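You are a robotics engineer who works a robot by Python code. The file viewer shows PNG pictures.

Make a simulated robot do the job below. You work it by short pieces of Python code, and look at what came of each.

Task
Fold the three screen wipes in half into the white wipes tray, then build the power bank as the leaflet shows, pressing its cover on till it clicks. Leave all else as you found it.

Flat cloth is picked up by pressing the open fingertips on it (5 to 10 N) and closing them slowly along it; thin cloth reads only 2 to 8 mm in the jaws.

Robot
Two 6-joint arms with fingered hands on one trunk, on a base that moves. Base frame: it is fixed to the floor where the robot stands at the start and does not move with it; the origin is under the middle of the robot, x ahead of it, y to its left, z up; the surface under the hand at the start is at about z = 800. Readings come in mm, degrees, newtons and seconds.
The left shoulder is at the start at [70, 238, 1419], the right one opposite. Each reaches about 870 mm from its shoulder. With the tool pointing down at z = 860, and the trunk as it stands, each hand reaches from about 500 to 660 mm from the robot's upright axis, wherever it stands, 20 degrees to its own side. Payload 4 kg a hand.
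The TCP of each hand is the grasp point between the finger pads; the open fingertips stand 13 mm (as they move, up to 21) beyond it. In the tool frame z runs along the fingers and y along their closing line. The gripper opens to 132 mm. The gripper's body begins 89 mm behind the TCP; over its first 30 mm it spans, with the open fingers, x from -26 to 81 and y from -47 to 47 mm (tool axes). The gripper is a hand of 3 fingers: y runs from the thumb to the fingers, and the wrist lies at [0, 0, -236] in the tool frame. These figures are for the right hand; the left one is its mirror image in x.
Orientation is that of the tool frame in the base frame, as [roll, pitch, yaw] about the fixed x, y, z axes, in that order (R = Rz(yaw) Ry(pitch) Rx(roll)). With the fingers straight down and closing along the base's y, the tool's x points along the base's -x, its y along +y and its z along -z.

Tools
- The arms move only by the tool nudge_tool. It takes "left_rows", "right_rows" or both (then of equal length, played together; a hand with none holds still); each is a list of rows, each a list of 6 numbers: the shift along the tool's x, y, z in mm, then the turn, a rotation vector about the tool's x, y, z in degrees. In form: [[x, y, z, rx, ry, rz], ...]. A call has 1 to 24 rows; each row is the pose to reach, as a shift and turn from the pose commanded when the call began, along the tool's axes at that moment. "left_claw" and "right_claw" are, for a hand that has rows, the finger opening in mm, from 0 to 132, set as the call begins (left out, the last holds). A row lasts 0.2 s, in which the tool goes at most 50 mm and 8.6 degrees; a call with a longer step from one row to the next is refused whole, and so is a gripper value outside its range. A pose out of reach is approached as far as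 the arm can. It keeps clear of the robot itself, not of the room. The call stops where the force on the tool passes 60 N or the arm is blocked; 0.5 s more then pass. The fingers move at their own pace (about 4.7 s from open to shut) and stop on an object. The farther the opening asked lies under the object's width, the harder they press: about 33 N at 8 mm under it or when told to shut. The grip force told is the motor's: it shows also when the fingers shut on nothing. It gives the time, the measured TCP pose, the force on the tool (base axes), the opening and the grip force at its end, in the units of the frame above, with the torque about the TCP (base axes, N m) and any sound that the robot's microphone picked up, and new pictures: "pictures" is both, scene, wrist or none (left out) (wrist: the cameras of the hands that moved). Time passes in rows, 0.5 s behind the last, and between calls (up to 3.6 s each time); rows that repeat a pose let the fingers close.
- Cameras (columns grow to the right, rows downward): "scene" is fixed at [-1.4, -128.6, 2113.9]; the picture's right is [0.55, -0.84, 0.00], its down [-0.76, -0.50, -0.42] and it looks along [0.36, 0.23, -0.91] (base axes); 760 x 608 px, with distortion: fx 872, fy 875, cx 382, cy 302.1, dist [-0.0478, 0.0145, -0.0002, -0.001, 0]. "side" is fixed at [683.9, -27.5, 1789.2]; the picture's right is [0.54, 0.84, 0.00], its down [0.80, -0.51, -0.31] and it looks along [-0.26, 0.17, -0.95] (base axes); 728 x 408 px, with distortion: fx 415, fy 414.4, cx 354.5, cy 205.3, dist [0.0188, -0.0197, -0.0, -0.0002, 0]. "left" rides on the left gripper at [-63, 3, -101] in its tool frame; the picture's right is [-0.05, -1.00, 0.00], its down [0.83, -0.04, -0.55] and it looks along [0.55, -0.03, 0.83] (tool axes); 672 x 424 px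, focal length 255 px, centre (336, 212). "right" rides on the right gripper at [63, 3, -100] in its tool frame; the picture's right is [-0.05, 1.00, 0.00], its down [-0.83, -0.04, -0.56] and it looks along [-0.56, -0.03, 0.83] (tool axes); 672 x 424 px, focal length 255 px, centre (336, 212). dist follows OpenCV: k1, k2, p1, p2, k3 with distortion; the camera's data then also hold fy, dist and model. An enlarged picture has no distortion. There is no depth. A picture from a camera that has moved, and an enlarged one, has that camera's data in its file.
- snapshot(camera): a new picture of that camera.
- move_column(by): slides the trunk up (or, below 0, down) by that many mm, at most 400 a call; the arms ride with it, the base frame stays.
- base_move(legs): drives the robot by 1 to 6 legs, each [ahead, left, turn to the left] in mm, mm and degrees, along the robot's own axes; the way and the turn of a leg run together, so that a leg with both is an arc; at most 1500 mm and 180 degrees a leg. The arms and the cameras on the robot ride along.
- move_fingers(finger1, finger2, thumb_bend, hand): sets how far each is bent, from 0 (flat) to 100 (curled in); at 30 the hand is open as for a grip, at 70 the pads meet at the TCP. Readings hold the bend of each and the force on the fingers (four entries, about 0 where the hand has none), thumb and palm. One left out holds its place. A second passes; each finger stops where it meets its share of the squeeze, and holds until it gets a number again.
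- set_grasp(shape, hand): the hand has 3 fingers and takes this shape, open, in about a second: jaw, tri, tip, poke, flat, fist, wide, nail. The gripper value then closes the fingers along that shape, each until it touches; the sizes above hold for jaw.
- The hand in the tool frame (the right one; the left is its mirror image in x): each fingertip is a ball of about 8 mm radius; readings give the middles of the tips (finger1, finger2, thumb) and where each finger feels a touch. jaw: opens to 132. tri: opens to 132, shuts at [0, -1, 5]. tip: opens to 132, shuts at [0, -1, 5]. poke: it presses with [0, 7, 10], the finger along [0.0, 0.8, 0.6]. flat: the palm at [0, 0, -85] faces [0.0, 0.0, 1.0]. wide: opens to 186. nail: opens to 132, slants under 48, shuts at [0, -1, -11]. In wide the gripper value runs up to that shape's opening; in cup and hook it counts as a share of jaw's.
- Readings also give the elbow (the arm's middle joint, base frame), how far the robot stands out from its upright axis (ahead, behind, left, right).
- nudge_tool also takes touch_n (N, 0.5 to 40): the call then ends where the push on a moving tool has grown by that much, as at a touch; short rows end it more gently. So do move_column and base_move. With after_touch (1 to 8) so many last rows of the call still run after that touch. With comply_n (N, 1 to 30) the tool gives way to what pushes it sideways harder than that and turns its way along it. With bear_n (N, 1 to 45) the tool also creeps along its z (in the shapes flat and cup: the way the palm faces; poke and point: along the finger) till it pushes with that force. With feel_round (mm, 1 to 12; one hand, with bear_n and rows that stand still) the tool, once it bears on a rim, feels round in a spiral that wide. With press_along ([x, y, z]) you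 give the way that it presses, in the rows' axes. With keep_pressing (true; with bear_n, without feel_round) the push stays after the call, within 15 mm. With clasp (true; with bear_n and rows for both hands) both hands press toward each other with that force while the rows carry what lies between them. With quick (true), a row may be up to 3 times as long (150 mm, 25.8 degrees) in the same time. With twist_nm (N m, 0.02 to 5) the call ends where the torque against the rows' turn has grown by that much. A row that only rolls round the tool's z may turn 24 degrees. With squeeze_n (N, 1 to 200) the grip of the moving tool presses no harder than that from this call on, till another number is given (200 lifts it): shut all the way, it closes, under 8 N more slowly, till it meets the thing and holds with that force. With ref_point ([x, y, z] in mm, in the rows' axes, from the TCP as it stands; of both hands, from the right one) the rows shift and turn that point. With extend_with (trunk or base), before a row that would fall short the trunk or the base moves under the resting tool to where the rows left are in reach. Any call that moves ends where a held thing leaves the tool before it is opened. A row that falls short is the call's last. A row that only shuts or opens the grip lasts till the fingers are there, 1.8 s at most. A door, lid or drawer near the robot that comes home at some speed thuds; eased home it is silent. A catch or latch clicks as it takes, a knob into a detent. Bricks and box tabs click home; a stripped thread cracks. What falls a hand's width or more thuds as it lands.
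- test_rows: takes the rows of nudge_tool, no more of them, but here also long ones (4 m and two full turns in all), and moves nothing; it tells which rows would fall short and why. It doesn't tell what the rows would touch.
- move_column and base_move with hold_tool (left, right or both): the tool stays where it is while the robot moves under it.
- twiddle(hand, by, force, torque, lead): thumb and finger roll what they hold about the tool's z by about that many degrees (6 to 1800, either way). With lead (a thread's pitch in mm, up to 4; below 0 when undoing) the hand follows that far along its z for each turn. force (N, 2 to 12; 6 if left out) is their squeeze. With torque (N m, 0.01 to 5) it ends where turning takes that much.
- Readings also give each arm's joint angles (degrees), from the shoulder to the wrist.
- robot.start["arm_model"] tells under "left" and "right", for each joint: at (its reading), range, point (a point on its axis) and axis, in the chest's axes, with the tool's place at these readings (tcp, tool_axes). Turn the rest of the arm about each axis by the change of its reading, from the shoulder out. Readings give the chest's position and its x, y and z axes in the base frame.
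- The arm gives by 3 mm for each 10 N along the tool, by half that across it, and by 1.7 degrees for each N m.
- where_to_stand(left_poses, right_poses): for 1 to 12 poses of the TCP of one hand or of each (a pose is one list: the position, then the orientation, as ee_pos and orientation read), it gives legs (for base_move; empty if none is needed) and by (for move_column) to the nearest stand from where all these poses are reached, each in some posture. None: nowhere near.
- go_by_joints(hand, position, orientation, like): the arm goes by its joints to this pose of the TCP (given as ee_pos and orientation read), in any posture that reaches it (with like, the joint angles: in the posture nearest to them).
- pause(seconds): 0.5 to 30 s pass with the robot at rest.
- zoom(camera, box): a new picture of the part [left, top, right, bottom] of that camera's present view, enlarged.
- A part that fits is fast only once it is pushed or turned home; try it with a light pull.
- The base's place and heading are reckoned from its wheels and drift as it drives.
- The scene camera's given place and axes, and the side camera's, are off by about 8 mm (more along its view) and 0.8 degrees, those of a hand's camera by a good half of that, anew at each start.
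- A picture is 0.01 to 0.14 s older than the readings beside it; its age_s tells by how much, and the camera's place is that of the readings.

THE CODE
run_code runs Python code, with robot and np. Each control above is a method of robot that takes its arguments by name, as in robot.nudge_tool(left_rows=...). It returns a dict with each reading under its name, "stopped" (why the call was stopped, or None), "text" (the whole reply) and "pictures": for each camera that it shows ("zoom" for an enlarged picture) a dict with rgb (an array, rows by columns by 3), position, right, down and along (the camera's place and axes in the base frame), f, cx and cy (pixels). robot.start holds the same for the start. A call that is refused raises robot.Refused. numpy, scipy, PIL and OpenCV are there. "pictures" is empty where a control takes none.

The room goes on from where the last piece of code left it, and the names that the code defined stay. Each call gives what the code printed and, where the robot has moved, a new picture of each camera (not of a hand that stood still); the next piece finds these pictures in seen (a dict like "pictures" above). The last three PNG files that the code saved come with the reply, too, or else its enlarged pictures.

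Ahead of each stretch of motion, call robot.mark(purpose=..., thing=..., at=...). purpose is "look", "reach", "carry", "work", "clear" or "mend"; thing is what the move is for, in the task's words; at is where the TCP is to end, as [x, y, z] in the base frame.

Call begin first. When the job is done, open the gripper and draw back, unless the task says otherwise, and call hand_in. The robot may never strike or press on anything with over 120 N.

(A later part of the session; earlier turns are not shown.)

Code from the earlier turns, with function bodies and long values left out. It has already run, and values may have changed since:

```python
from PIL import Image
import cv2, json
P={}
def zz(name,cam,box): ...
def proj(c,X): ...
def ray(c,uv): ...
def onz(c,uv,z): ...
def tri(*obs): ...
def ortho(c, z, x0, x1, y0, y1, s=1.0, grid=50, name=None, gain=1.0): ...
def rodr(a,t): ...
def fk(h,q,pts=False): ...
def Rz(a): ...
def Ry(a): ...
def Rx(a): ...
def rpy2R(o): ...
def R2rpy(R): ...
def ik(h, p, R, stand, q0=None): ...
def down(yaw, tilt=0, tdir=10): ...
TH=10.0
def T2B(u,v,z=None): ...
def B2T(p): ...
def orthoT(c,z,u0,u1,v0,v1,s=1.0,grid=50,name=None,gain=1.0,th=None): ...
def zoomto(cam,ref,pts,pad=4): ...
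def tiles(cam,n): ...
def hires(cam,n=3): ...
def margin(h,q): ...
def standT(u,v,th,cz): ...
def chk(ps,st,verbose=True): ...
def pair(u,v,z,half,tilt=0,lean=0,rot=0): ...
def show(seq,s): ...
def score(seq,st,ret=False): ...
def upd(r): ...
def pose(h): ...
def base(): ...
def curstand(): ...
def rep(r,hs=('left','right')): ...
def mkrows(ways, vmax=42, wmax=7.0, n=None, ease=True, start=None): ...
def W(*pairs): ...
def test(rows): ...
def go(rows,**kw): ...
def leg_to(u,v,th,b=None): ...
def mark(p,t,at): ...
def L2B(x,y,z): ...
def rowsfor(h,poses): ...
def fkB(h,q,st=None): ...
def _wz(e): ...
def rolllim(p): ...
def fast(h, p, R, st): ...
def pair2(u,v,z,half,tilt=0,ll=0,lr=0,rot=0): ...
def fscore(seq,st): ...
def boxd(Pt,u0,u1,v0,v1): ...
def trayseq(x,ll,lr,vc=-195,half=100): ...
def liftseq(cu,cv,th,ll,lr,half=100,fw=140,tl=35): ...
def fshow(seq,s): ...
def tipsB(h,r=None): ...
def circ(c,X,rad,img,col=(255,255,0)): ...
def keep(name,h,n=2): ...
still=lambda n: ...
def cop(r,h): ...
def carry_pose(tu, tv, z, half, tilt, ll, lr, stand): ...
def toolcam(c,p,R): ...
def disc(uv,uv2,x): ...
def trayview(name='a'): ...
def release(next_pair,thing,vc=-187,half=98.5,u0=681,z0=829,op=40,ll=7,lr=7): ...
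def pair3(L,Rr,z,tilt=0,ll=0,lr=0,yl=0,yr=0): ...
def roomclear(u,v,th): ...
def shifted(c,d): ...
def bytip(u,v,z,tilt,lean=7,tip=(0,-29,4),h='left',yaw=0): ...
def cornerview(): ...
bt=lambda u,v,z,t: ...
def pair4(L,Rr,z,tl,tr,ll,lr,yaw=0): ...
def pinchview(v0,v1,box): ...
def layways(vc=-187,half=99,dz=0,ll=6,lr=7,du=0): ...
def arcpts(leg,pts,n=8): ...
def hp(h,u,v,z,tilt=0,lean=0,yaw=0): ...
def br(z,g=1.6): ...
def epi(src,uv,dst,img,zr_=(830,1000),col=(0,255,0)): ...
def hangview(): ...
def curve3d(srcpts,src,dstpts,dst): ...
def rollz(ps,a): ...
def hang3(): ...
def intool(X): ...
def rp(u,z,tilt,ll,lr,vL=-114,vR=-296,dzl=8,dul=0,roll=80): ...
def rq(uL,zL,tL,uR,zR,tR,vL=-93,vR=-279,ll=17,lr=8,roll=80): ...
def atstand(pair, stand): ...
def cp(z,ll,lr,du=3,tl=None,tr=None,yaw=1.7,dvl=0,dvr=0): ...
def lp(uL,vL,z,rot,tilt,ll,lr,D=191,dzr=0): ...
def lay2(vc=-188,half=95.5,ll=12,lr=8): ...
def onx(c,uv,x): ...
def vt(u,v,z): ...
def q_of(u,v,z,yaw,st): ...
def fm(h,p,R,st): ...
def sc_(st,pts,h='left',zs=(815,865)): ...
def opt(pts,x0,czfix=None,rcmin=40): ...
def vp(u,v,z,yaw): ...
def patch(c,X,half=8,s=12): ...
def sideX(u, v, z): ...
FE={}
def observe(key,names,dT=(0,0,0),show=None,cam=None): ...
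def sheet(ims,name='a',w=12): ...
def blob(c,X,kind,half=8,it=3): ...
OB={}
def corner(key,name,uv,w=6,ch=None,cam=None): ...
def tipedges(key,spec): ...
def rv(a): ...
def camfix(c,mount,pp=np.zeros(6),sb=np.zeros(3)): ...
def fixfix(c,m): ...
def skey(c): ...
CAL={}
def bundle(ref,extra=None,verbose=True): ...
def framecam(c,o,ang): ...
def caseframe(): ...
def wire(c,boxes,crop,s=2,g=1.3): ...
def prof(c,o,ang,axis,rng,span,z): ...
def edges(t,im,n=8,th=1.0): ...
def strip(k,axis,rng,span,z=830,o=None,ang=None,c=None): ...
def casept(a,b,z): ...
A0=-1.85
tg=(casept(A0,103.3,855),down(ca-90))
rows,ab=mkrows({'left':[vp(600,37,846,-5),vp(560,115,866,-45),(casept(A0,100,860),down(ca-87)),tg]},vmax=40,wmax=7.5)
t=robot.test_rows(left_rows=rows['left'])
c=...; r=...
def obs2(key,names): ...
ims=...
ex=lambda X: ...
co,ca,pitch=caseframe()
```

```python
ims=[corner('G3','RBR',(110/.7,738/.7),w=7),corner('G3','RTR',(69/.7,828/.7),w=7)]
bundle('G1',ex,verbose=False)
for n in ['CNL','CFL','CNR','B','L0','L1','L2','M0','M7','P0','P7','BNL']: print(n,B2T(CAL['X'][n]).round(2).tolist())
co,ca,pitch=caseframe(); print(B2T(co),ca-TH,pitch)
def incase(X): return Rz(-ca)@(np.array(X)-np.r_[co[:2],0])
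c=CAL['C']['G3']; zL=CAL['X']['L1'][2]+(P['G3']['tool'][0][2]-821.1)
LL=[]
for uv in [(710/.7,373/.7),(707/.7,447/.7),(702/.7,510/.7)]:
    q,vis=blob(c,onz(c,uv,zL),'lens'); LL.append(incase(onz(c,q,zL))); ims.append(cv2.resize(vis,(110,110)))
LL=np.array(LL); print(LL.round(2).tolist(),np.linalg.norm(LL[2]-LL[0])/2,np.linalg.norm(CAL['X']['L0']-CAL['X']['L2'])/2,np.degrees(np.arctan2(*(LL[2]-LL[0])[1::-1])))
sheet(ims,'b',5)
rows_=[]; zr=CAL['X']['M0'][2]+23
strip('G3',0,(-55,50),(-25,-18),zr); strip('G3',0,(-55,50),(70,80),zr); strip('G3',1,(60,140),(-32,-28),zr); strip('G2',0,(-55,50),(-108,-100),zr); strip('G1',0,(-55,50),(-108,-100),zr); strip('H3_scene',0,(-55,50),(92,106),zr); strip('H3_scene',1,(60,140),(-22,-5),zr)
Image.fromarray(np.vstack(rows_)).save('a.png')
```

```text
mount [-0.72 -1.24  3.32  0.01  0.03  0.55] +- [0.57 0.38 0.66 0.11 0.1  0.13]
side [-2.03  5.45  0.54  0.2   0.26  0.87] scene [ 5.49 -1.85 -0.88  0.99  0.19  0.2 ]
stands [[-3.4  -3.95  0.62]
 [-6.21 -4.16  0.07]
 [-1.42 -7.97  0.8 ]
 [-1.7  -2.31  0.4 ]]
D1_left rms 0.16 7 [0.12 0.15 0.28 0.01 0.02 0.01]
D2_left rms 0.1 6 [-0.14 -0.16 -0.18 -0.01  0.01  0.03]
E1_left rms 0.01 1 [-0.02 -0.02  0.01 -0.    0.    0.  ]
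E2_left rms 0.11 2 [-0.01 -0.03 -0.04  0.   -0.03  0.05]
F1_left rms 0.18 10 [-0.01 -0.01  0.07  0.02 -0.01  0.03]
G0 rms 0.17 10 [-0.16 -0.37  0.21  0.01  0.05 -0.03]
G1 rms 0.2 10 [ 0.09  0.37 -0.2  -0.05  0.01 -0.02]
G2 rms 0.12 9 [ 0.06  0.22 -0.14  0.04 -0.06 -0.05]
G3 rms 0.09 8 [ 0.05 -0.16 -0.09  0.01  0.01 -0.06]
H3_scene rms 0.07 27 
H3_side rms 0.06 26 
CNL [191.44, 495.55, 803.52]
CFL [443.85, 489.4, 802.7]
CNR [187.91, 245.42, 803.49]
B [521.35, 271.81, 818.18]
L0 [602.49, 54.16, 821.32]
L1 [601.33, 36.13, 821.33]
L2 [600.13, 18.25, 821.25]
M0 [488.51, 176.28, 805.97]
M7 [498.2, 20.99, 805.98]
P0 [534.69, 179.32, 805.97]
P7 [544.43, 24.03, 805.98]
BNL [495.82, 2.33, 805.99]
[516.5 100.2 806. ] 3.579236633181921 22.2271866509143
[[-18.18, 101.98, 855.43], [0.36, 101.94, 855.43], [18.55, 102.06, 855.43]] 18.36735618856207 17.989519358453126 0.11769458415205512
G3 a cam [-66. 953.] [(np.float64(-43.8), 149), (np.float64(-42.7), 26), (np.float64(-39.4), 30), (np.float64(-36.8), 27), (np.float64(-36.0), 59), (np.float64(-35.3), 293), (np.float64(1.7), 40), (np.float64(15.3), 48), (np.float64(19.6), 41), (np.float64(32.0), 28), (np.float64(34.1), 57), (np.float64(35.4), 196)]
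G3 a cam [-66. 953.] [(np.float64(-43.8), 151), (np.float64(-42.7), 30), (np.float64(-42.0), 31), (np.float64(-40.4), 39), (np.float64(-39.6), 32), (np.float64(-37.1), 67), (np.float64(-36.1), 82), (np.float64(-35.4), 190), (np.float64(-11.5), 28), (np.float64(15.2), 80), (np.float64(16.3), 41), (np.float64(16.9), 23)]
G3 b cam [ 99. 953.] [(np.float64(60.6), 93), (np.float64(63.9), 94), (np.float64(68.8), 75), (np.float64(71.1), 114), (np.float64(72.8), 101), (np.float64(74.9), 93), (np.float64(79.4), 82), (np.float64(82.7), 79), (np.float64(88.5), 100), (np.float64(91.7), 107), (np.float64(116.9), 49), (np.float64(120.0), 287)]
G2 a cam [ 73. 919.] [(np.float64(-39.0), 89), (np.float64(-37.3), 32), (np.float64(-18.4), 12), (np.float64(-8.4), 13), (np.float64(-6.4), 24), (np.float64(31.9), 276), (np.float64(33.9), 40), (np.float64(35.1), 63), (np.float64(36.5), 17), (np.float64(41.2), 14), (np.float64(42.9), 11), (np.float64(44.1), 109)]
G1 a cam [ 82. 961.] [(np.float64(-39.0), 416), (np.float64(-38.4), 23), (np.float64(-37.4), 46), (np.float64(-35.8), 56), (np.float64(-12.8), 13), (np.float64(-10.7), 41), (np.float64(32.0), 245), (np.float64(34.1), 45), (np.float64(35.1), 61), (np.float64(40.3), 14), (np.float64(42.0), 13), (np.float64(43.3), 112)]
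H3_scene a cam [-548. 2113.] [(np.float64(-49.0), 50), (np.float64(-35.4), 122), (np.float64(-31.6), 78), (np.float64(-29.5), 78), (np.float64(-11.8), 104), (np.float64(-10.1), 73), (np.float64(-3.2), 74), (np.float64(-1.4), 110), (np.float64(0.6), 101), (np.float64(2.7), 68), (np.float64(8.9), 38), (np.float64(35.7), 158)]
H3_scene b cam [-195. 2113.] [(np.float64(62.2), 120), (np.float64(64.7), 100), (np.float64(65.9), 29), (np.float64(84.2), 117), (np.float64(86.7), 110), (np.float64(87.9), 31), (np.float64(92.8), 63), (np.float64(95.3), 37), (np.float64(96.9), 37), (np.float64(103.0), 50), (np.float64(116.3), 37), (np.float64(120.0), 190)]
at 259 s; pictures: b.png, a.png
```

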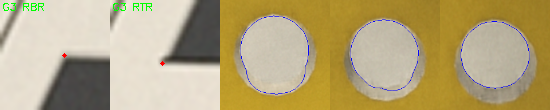

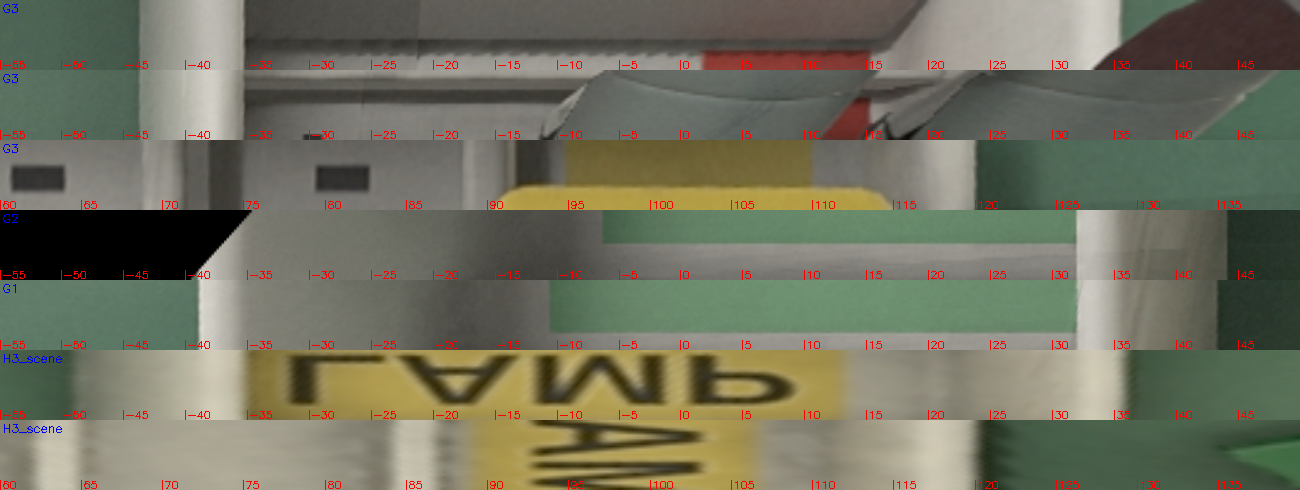

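```python
rows_=[]; strip('G3',0,(-45,45),(94,96),853.5); strip('G3',1,(85,120),(-28,-25),853.5); Image.fromarray(np.vstack(rows_)).save('b.png')
A0=-1.7
def rel(dB,dyaw=0):
    p,R=pose('left'); return [float(x) for x in R.T@np.array(dB,float)]+[0,0,-float(dyaw)]
d=Rz(ca)@np.array([-2.25,1.25,0])
rows=[rel(d+[0,0,-z]) for z in (2,5,8,11,13,15)]
r=go({'left':rows},touch_n=2.5)
c=keep('G4','left',3); Image.fromarray(br({'rgb':c['rgb'][250:850,650:1400]},1.3)).save('a.png')
```

```text
G3 a cam [-66. 953.] [(np.float64(-44.5), 36), (np.float64(-43.0), 91), (np.float64(-41.4), 196), (np.float64(-39.5), 15), (np.float64(-36.5), 237), (np.float64(-34.5), 49), (np.float64(-31.9), 43), (np.float64(-30.7), 37), (np.float64(-29.8), 54), (np.float64(31.6), 130)]
G3 b cam [ 99. 953.] [(np.float64(87.4), 11), (np.float64(90.6), 109), (np.float64(112.2), 24), (np.float64(113.5), 122), (np.float64(114.5), 17), (np.float64(115.1), 14), (np.float64(115.8), 192), (np.float64(118.6), 20)]
t 260.3 stopped None base [-54.4, -246.4, -10.0] chest z 1299.5
  left pos [462.2, 286.7, 839.8] T [505.  202.1 839.8] ori [179.8, 0.1, 14.0] F [0.2, -0.1, 0.3] w 21.1 g 14.7 ff [6.2, 6.3, 0.0, 0.0, 12.5, 0.0] q [6.2, 55.5, 0.0, 70.6, 55.4, -85.0, -82.2]
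  | left joints allow a turn about the tool's z of: [90.0, -250.0]
at 260 s; pictures: scene, left, side, b.png, a.png
```

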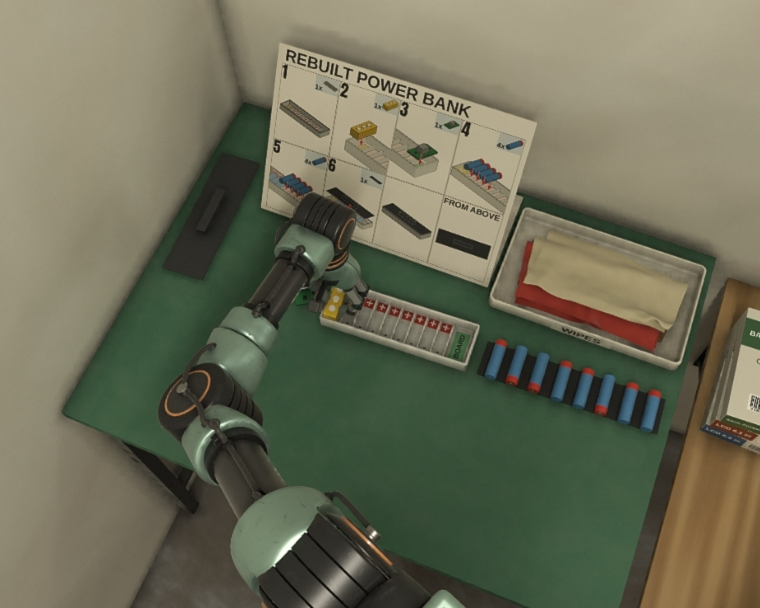

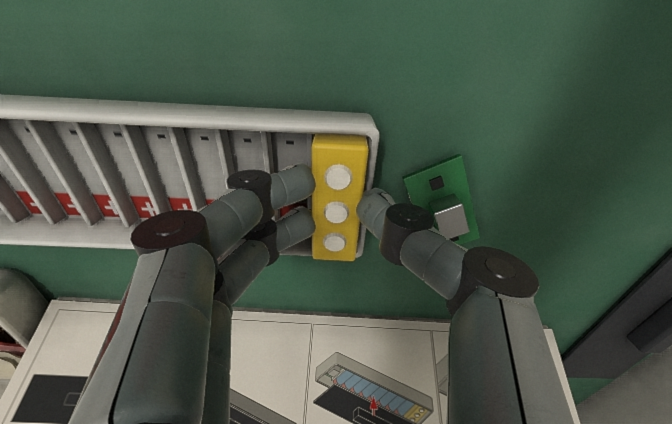

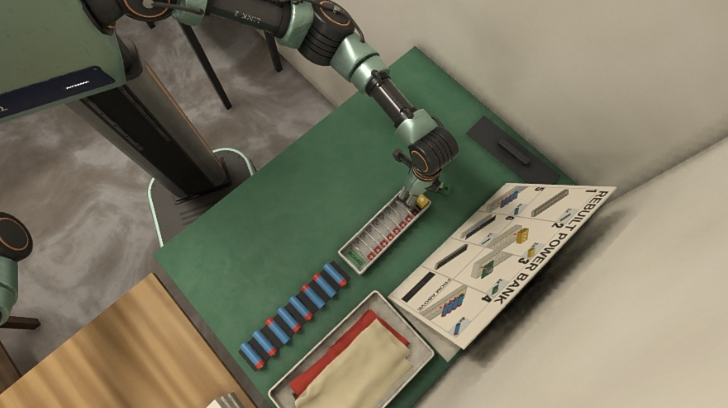

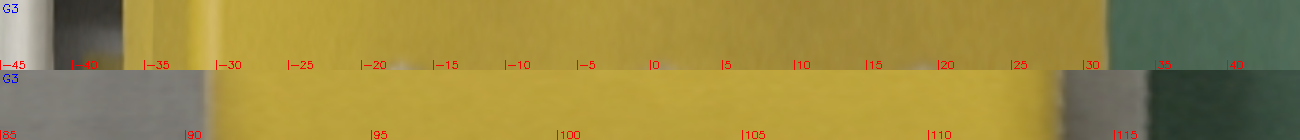

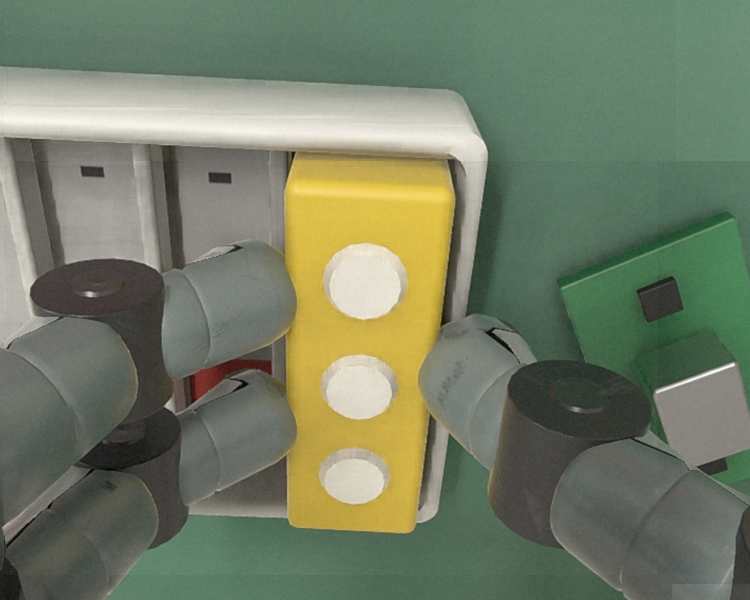

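```python
def localcam(key,names,show=False):
    c=camfix(P[key],CAL['m']); d=[]; ims=[]
    for n in names:
        X=CAL['X'][n]; kind=FE[n][1]; uv,vis=blob(c,X,kind,half={'block':15,'plus':7.5,'dark':5.5}.get(kind,8))
        if uv is not None: d.append(onz(c,uv,X[2])-X)
    d=np.array(d); print('mark offsets (case axes)',(d@Rz(ca))[:,:2].round(2).tolist())
    return shifted(c,-np.median(d,0))
c=localcam('G4',['M0','M1','M2','M3'])
zL=CAL['X']['L1'][2]+(P['G4']['tool'][0][2]-821.1)
q,_=blob(c,onz(c,(702/.7,510/.7),zL),'lens'); print(incase(onz(c,q,zL))-[18,0,0])
rows_=[]; strip('G4',1,(85,125),(-29,-26),zL-2,c=c)
```

```text
mark offsets (case axes) [[0.0, 0.13], [0.03, 0.13], [0.04, 0.19], [0.03, 0.16]]
[ -2.  103.4 840. ]
G4 b cam [100. 938.] [(np.float64(89.8), 18), (np.float64(90.4), 15), (np.float64(91.8), 108), (np.float64(114.7), 223), (np.float64(115.3), 29), (np.float64(116.1), 189), (np.float64(118.3), 263), (np.float64(121.2), 32)]
at 260 s; pictures: none, as the robot has not moved
```

```python
C=CAL['C']; ims=[]
g3={'Q0':(841/.7,343/.7),'Q1':(952/.7,295/.7),'Q2':(991/.7,465/.7)}
Q={}
for n,uv in g3.items():
    ims.append(corner('G3',n,uv,w=6,ch=(0,1,0))); 
    for z in (805,): Q[n]=onz(C['G3'],OB['G3',n],z)
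    OB.pop(('G3',n))
print({n:B2T(q).round(1).tolist() for n,q in Q.items()})
d=Q['Q2']-Q['Q1']; ba=np.degrees(np.arctan2(d[1],d[0])); print(ba-TH,np.linalg.norm(d),np.linalg.norm(Q['Q0']-Q['Q1']),B2T((Q['Q0']+Q['Q2'])/2))
bo=CAL['X']['B']
bx=[(bo,ba,(-30.5,30.5,-15.5,15.5,802,805),(255,0,0)),(bo,ba,(-10,10,-7.5,7.5,805,818.2),(0,0,255))]
i1=wire(C['G3'],bx,(1180,400,1460,720),2.6); i2=wire(c,bx,(1190,440,1470,760),2.6)
u=proj(C['H3_scene'],bo[None])[0].astype(int); i3=wire(C['H3_scene'],bx,(u[0]-50,u[1]-60,u[0]+54,u[1]+70),6.4,1.2)
Image.fromarray(np.hstack([i1,i2,i3[:832]])).save('a.png')
```

```text
{'Q0': [503.1, 241.3, 805.0], 'Q1': [485.7, 268.8, 805.0], 'Q2': [539.9, 302.9, 805.0]}
32.164890134472884 64.07332353502525 32.51731667068964 [521.5 272.1 805. ]
at 260 s; pictures: none, as the robot has not moved
```

```python
Image.fromarray(np.hstack([i1,i2,i3[:832]])).save('b.png')
print(i1.shape,i2.shape,i3.shape)
```

```text
(832, 728, 3) (832, 728, 3) (832, 666, 3)
at 260 s; pictures: none, as the robot has not moved
```

```python
Image.fromarray(cv2.resize(np.hstack([i1,i2,i3[:832]]),None,fx=0.75,fy=0.75,interpolation=cv2.INTER_AREA)).save('b.png')
```

```text
at 260 s; pictures: b.png
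```

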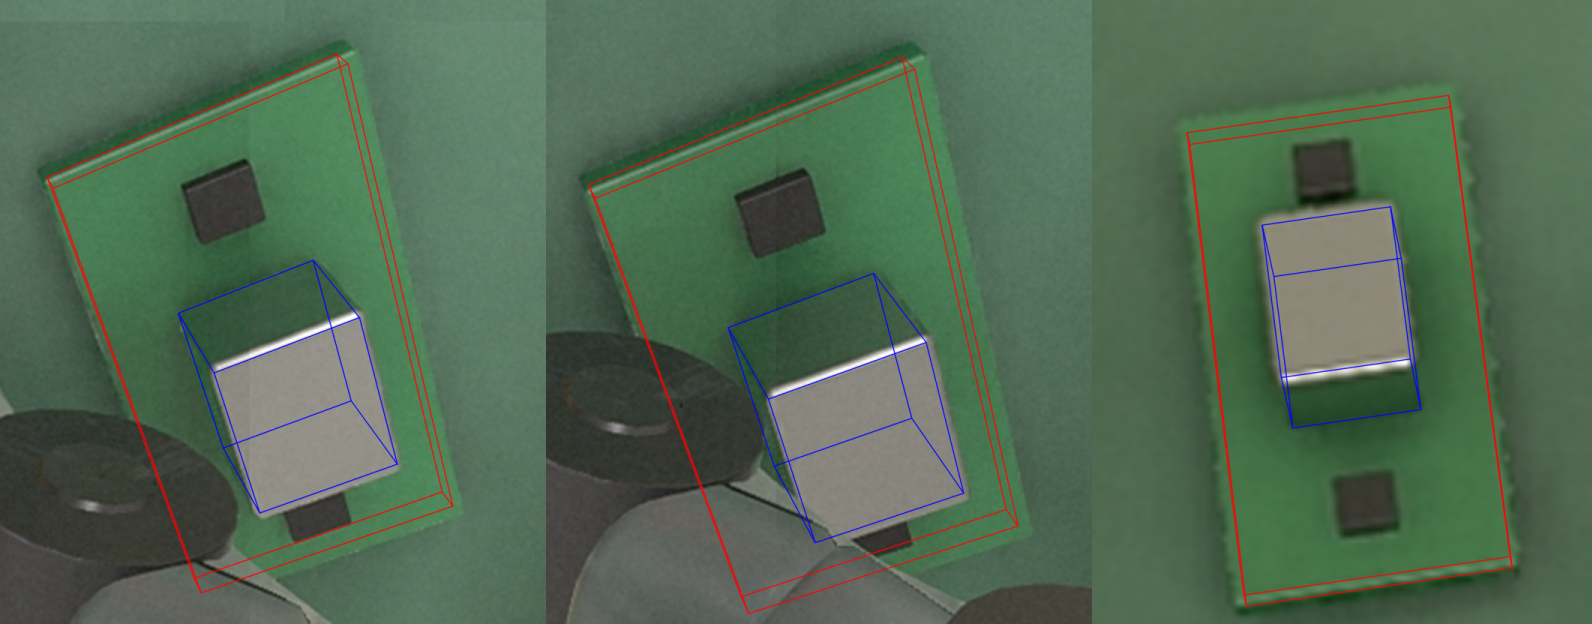

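```python
p,R=pose('left')
tg=vp(521.4,271.9,819.3,-57.8)
mark('clear','power bank lamp',p+[0,0,15])
r=go({'left':still(2)},left_claw=29)
rows,ab=mkrows({'left':[(p+T2B(0,3,14),R),vp(517,255,856,-66),vp(521.4,271.9,842,-57.8),tg]},vmax=26,wmax=7); print(len(rows['left']))
t=robot.test_rows(left_rows=rows['left']); print(t['text'][:100])
if 'every row' in t['text']:
    mark('reach','power bank board',tg[0])
    r=go(rows)
    c=keep('G5','left',3); Image.fromarray(cv2.resize(br(c,1.3),None,fx=0.7,fy=0.7,interpolation=cv2.INTER_AREA)).save('a.png')
    z=robot.zoom(camera='scene',box=[285,255,425,365])['pictures']['zoom']; Image.fromarray(br(z,1.1)).save('c.png')
```

```text
t 261.6 stopped None base [-54.4, -246.4, -10.0] chest z 1299.5
  left pos [462.8, 287.0, 840.0] T [505.6 202.3 840. ] ori [179.9, 0.1, 14.0] F [0.2, -0.3, 0.3] w 29.4 g 0.1 ff [0.0, 0.1, 0.0, 0.0, 0.0, 0.1] q [6.4, 55.4, 0.0, 70.4, 55.3, -85.0, -82.3]
  | left joints allow a turn about the tool's z of: [90.0, -250.0]
7
every row is in reach
left fingertips at the last pose, as now bent (base frame): [[472.0, 334.0, 81
t 263.4 stopped None base [-54.4, -246.4, -10.0] chest z 1299.5
  left pos [466.0, 357.6, 819.1] T [521.  271.2 819.1] ori [-180.0, -0.1, 42.1] F [0.2, 0.0, 0.0] w 30.0 g 0.0 ff [0.0, 0.1, 0.0, 0.1, 0.0, 0.0] q [18.0, 53.1, 0.0, 47.9, 50.3, -80.8, -71.0]
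  | left joints allow a turn about the tool's z of: [100.0, -240.0]
at 263 s; pictures: scene, left, side, a.png, c.png
```

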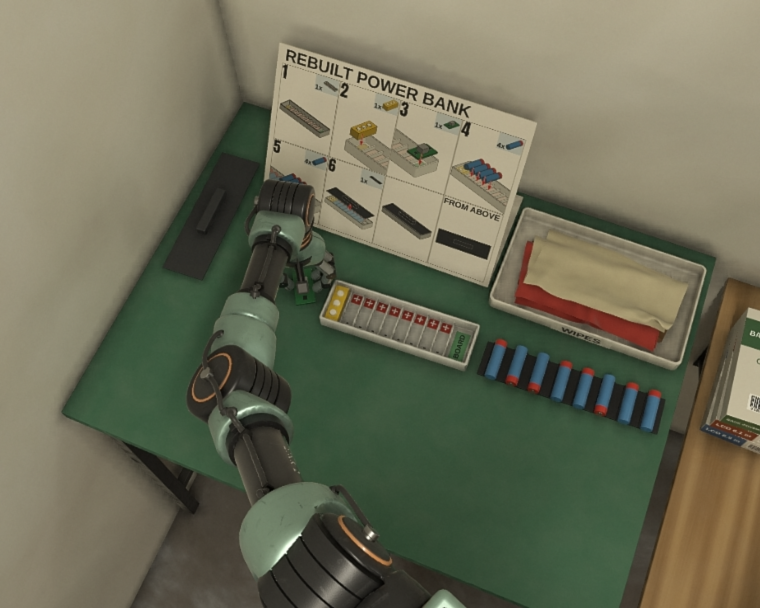

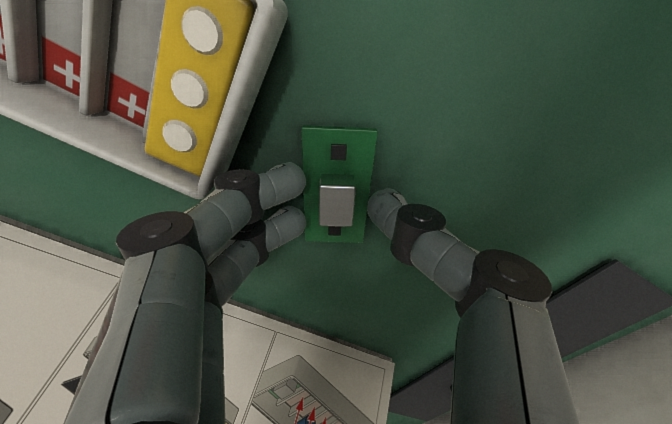

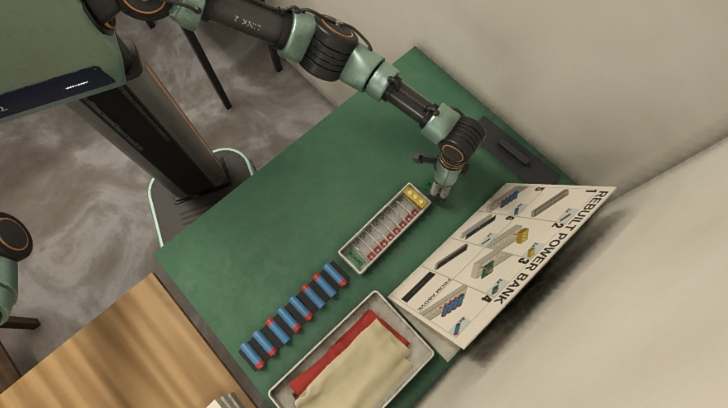

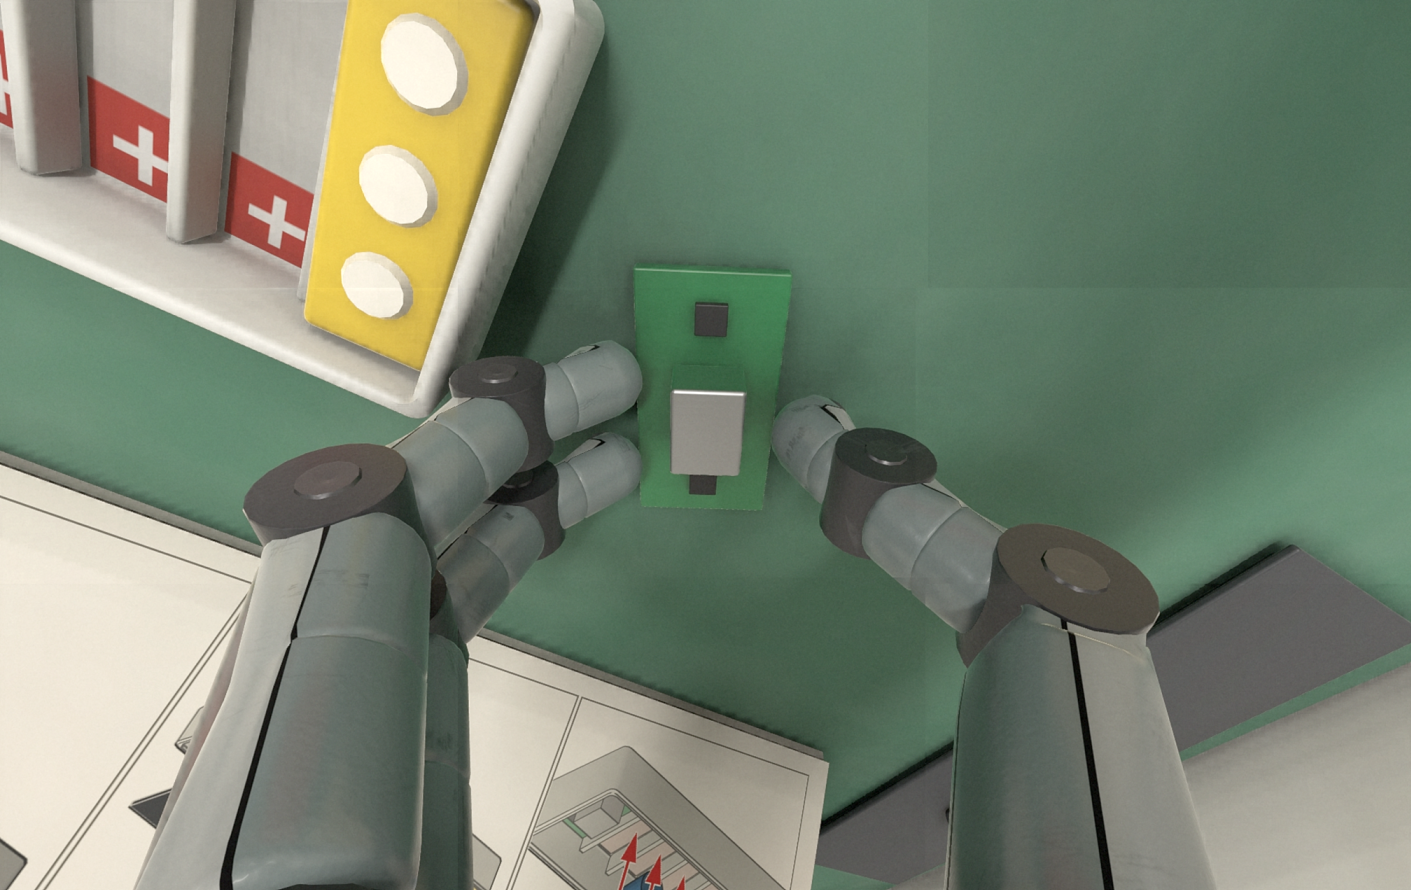

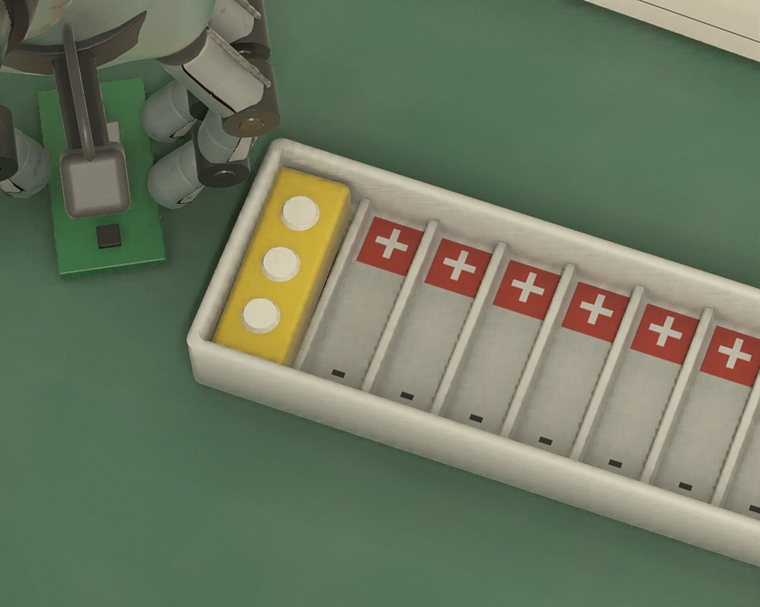

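```python
r=go({'left':still(1)},left_claw=4,squeeze_n=10); print(r['left_fingertips'])
if r['left_grip_force']>6 and r['left_gripper_width']>8:
    zg=pose('left')[0][2]
    tg=(casept(A0,-108.2,853),down(ca-90))
    rows,ab=mkrows({'left':[vp(521,268,850,-58),vp(520,200,866,-68),(casept(A0,-95,864),down(ca-89)),tg]},vmax=42,wmax=7); print(len(rows['left']))
    t=robot.test_rows(left_rows=rows['left']); print(t['text'][:100])
    if 'every row' in t['text']:
        mark('carry','power bank board',casept(A0,-108.2,840))
        r=go(rows)
        c=keep('G6','left',3); Image.fromarray(cv2.resize(br(c,1.3),None,fx=0.7,fy=0.7,interpolation=cv2.INTER_AREA)).save('a.png')
```

```text
t 265.1 stopped None base [-54.4, -246.4, -10.0] chest z 1299.5
  left pos [466.3, 358.0, 819.1] T [521.4 271.6 819.1] ori [-180.0, -0.2, 42.1] F [0.0, -0.2, 0.3] w 13.5 g 10.0 ff [3.7, 4.5, 0.1, 0.0, 8.2, 0.0] q [18.1, 53.0, 0.0, 47.7, 50.2, -80.7, -71.1]
  | left joints allow a turn about the tool's z of: [100.0, -240.0]
[[-11.4, 13.8, 4.9], [12.0, 12.5, 4.9], [0.0, -15.3, 4.0]]
9
every row is in reach
left fingertips at the last pose, as now bent (base frame): [[506.0, 67.0, 849
t 267.4 stopped None base [-54.4, -246.4, -10.0] chest z 1299.5
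  left pos [514.8, 82.6, 854.8] T [521.3  -8.  854.8] ori [179.9, 0.3, 13.7] F [0.1, -0.2, 0.1] w 13.9 g 10.1 ff [4.0, 4.5, 0.1, 0.0, 8.4, 0.1] q [18.8, 28.6, 0.0, 84.5, 28.0, -104.0, -69.1]
  | left joints allow a turn about the tool's z of: [100.0, -240.0]
at 267 s; pictures: scene, left, side, a.png
```

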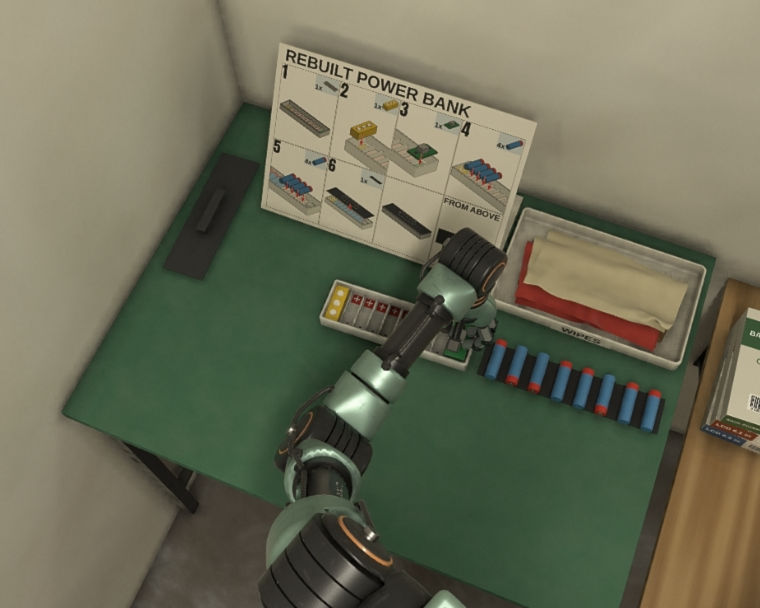

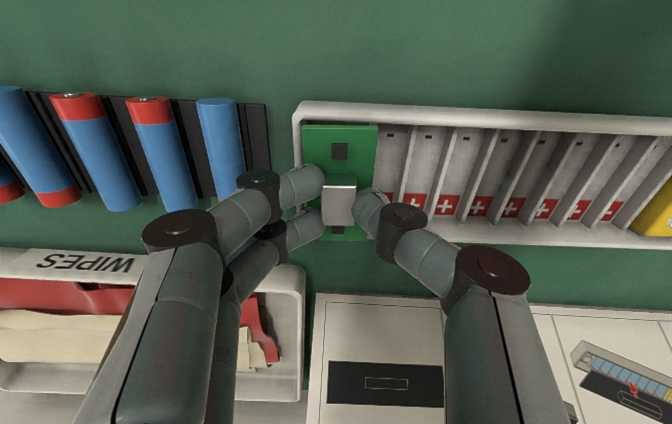

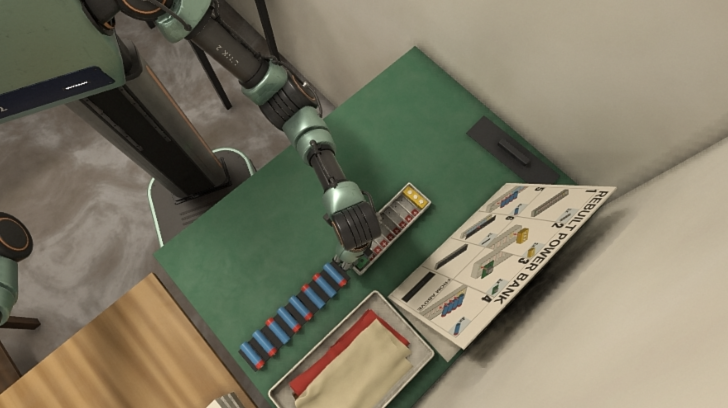

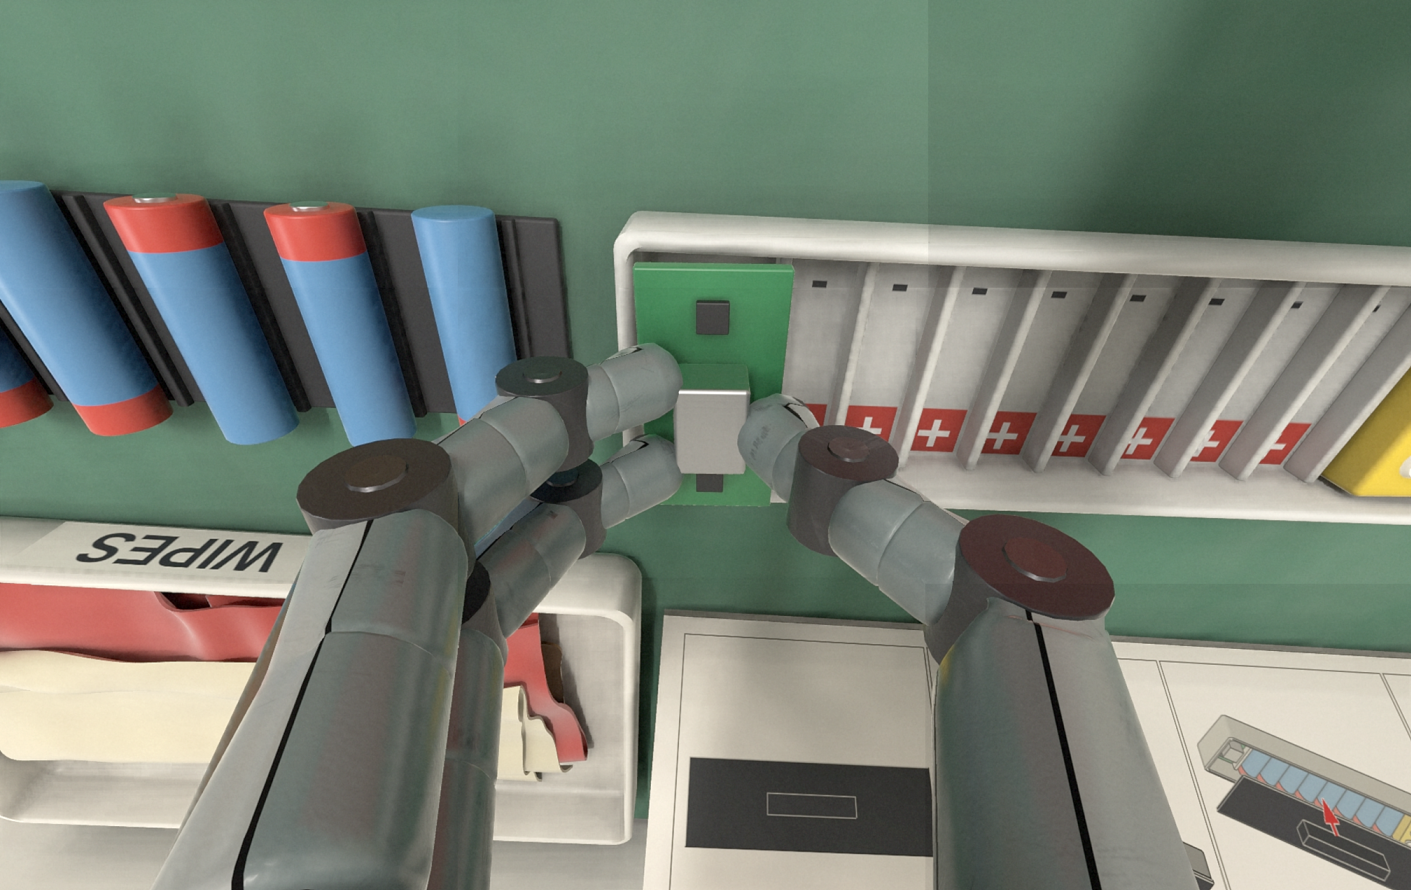

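```python
c=localcam('G6',['M7','M6','M5','M4','P5'])
dz=P['G6']['tool'][0][2]-819.1
def qz(c,key,uv,z,ch=None):
    corner(key,'tmp',(uv[0]/.7,uv[1]/.7),w=5,ch=ch); return onz(c,OB.pop((key,'tmp')),z)
pc=[incase(qz(c,'G6',uv,805.3+dz,(-1,2,-1))) for uv in [(634,264),(793,266),(770,504)]]
print(np.round(pc,1).tolist())
q,vis=blob(c,onz(c,(712/.7,432/.7),818.2+dz),'block',half=15); print('block',incase(onz(c,q,818.2+dz)))
def orthoC(c,z,a0,a1,b0,b1,s,grid=5,gain=1.3): return ortho(framecam(c,co,ca),z,a0,a1,b0,b1,s,grid,None,gain)
Image.fromarray(np.hstack([orthoC(c,805.3+dz,-45,40,-135,-80,10),orthoC(c,818.2+dz,-45,40,-135,-80,10)])).save('a.png')
```

```text
mark offsets (case axes) [[1.16, 0.33], [1.14, 0.39], [1.14, 0.45], [1.1, 0.52], [1.25, 0.48]]
[[-36.0, -124.2, 841.0], [-37.0, -92.2, 841.0], [26.3, -89.6, 841.0]]
block [  -3.3 -107.4  853.9]
at 267 s; pictures: a.png
```

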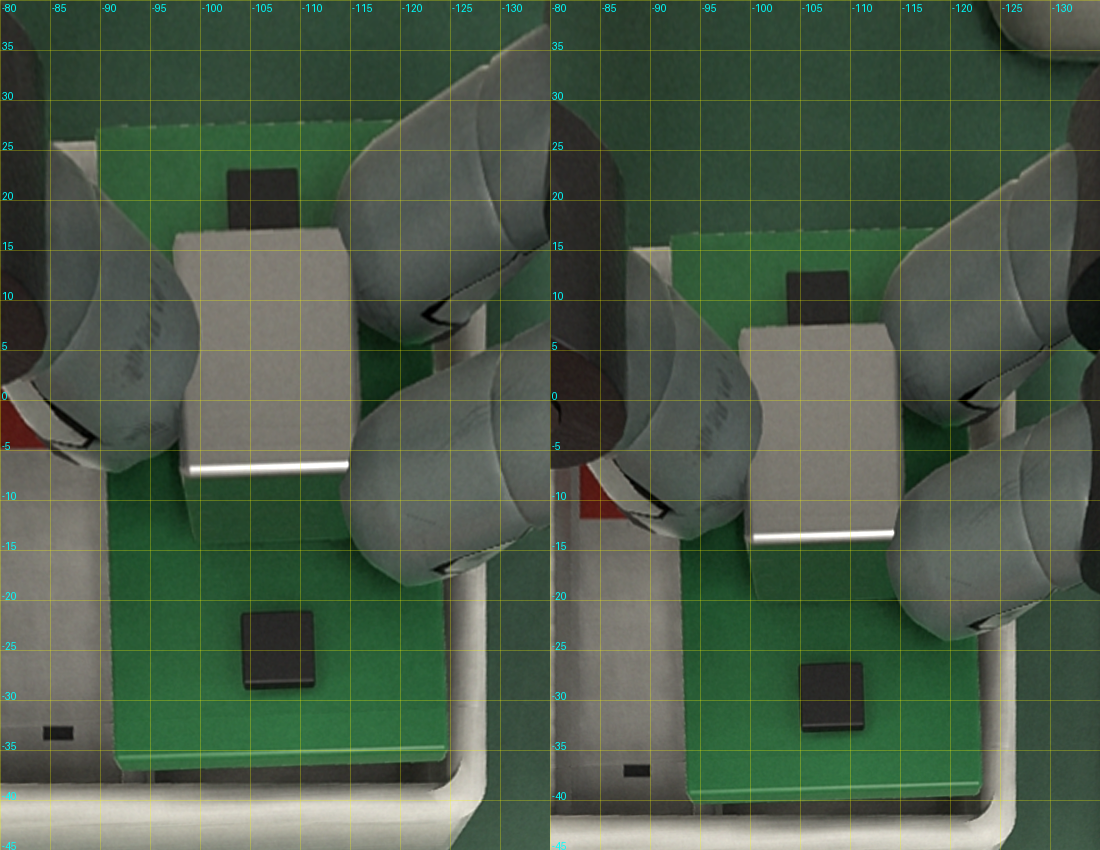

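```python
d=Rz(ca)@np.array([1.8,-1.2,0])
rows=[rel(d+[0,0,-z],-1.55) for z in (3,6,9,11.5,13.6)]
r=go({'left':rows},touch_n=2.5)
keep('G7','left',3); c=localcam('G7',['M7','M6','M5','M4','P5']); dz=P['G7']['tool'][0][2]-819.1
Image.fromarray(np.hstack([orthoC(c,805.3+dz,-45,40,-135,-80,10),orthoC(c,818.2+dz,-45,40,-135,-80,10)])).save('a.png')
```

```text
t 268.9 stopped None base [-54.4, -246.4, -10.0] chest z 1299.5
  left pos [516.3, 82.3, 840.4] T [522.7  -8.6 840.4] ori [179.9, 0.1, 12.2] F [0.1, -0.1, 0.1] w 13.9 g 9.6 ff [3.9, 4.5, 0.0, 0.0, 8.4, 0.0] q [18.6, 27.7, 0.0, 82.5, 26.8, -101.8, -71.5]
  | left joints allow a turn about the tool's z of: [100.0, -240.0]
mark offsets (case axes) [[1.22, 0.24], [1.17, 0.29], [1.15, 0.37], [1.13, 0.37], [1.24, 0.34]]
at 269 s; pictures: scene, left, side, a.png
```

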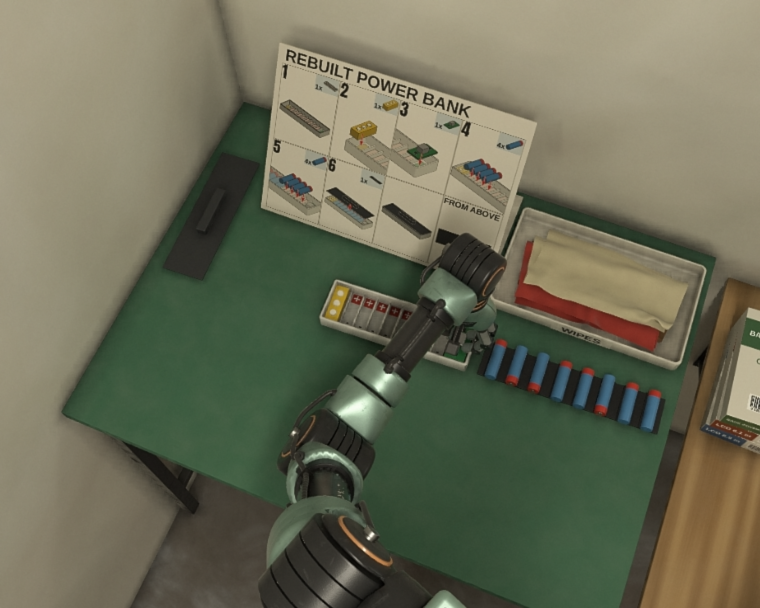

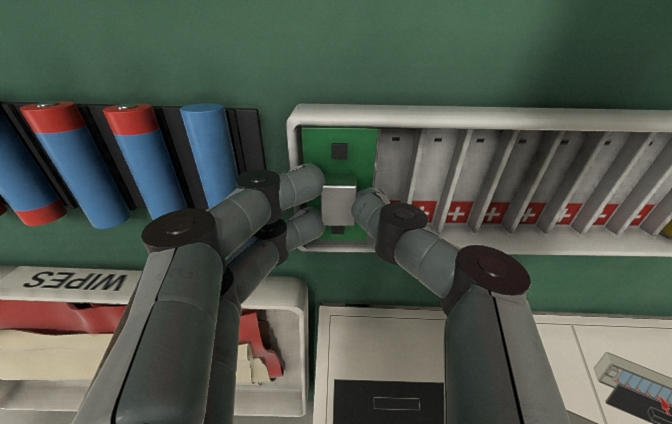

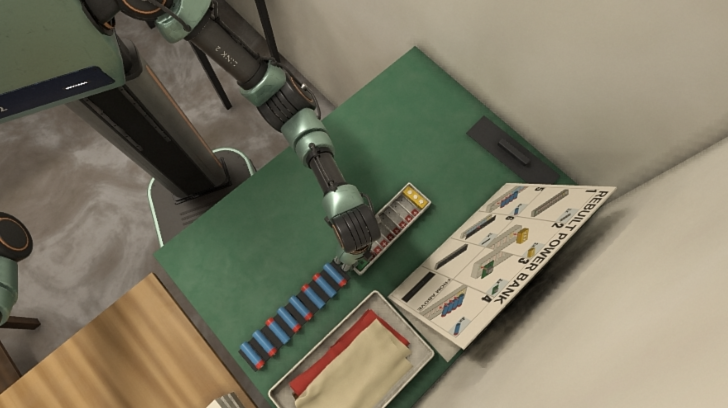

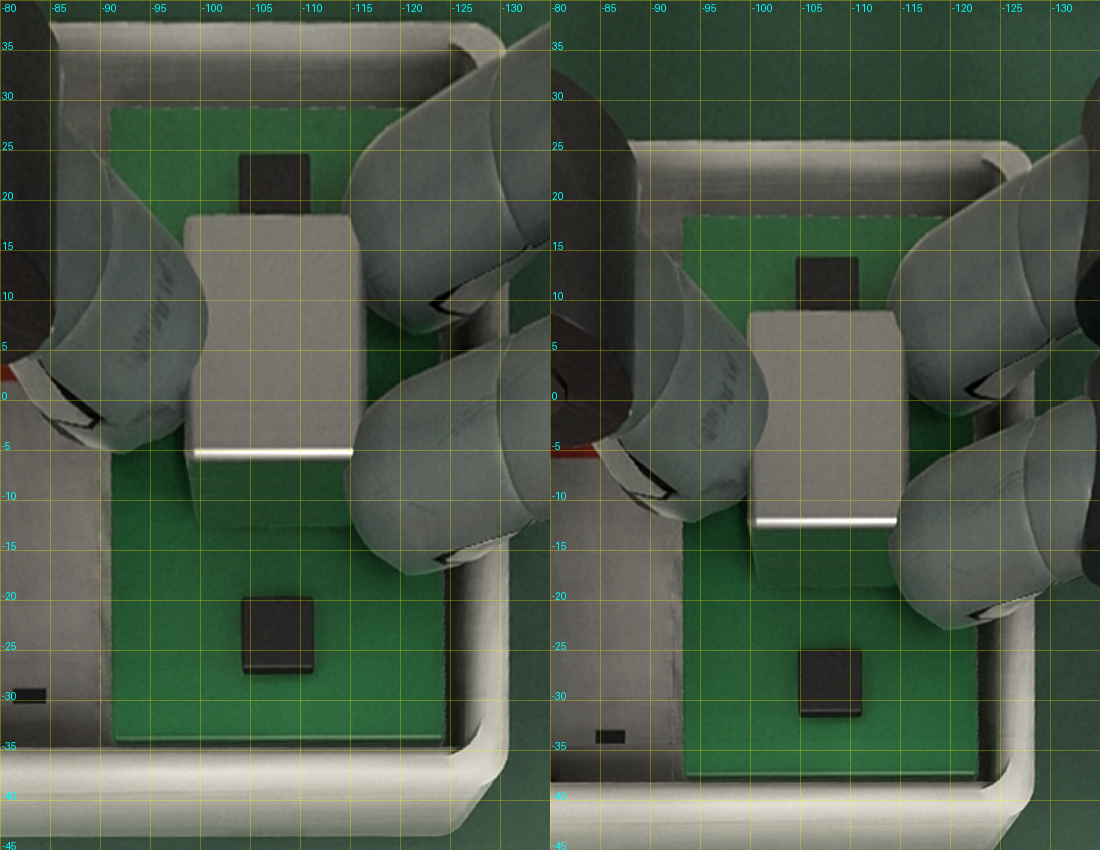

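```python
C=CAL['C']
sdn=fixfix(robot.zoom(camera='side',box=[225,280,315,380])['pictures']['zoom'],CAL['sd'])
scn=fixfix(robot.zoom(camera='scene',box=[470,310,680,450])['pictures']['zoom'],CAL['sc'])
Image.fromarray(np.vstack([orthoT(C['H3_side'],814,470,575,-350,-40,4.5,grid=10,gain=1.25),orthoT(scn,814,470,575,-350,-40,4.5,grid=10,gain=1.25),orthoT(c,814,470,575,-350,-40,4.5,grid=10,gain=1.25)])).save('a.png')
```

```text
at 269 s; pictures: a.png
```

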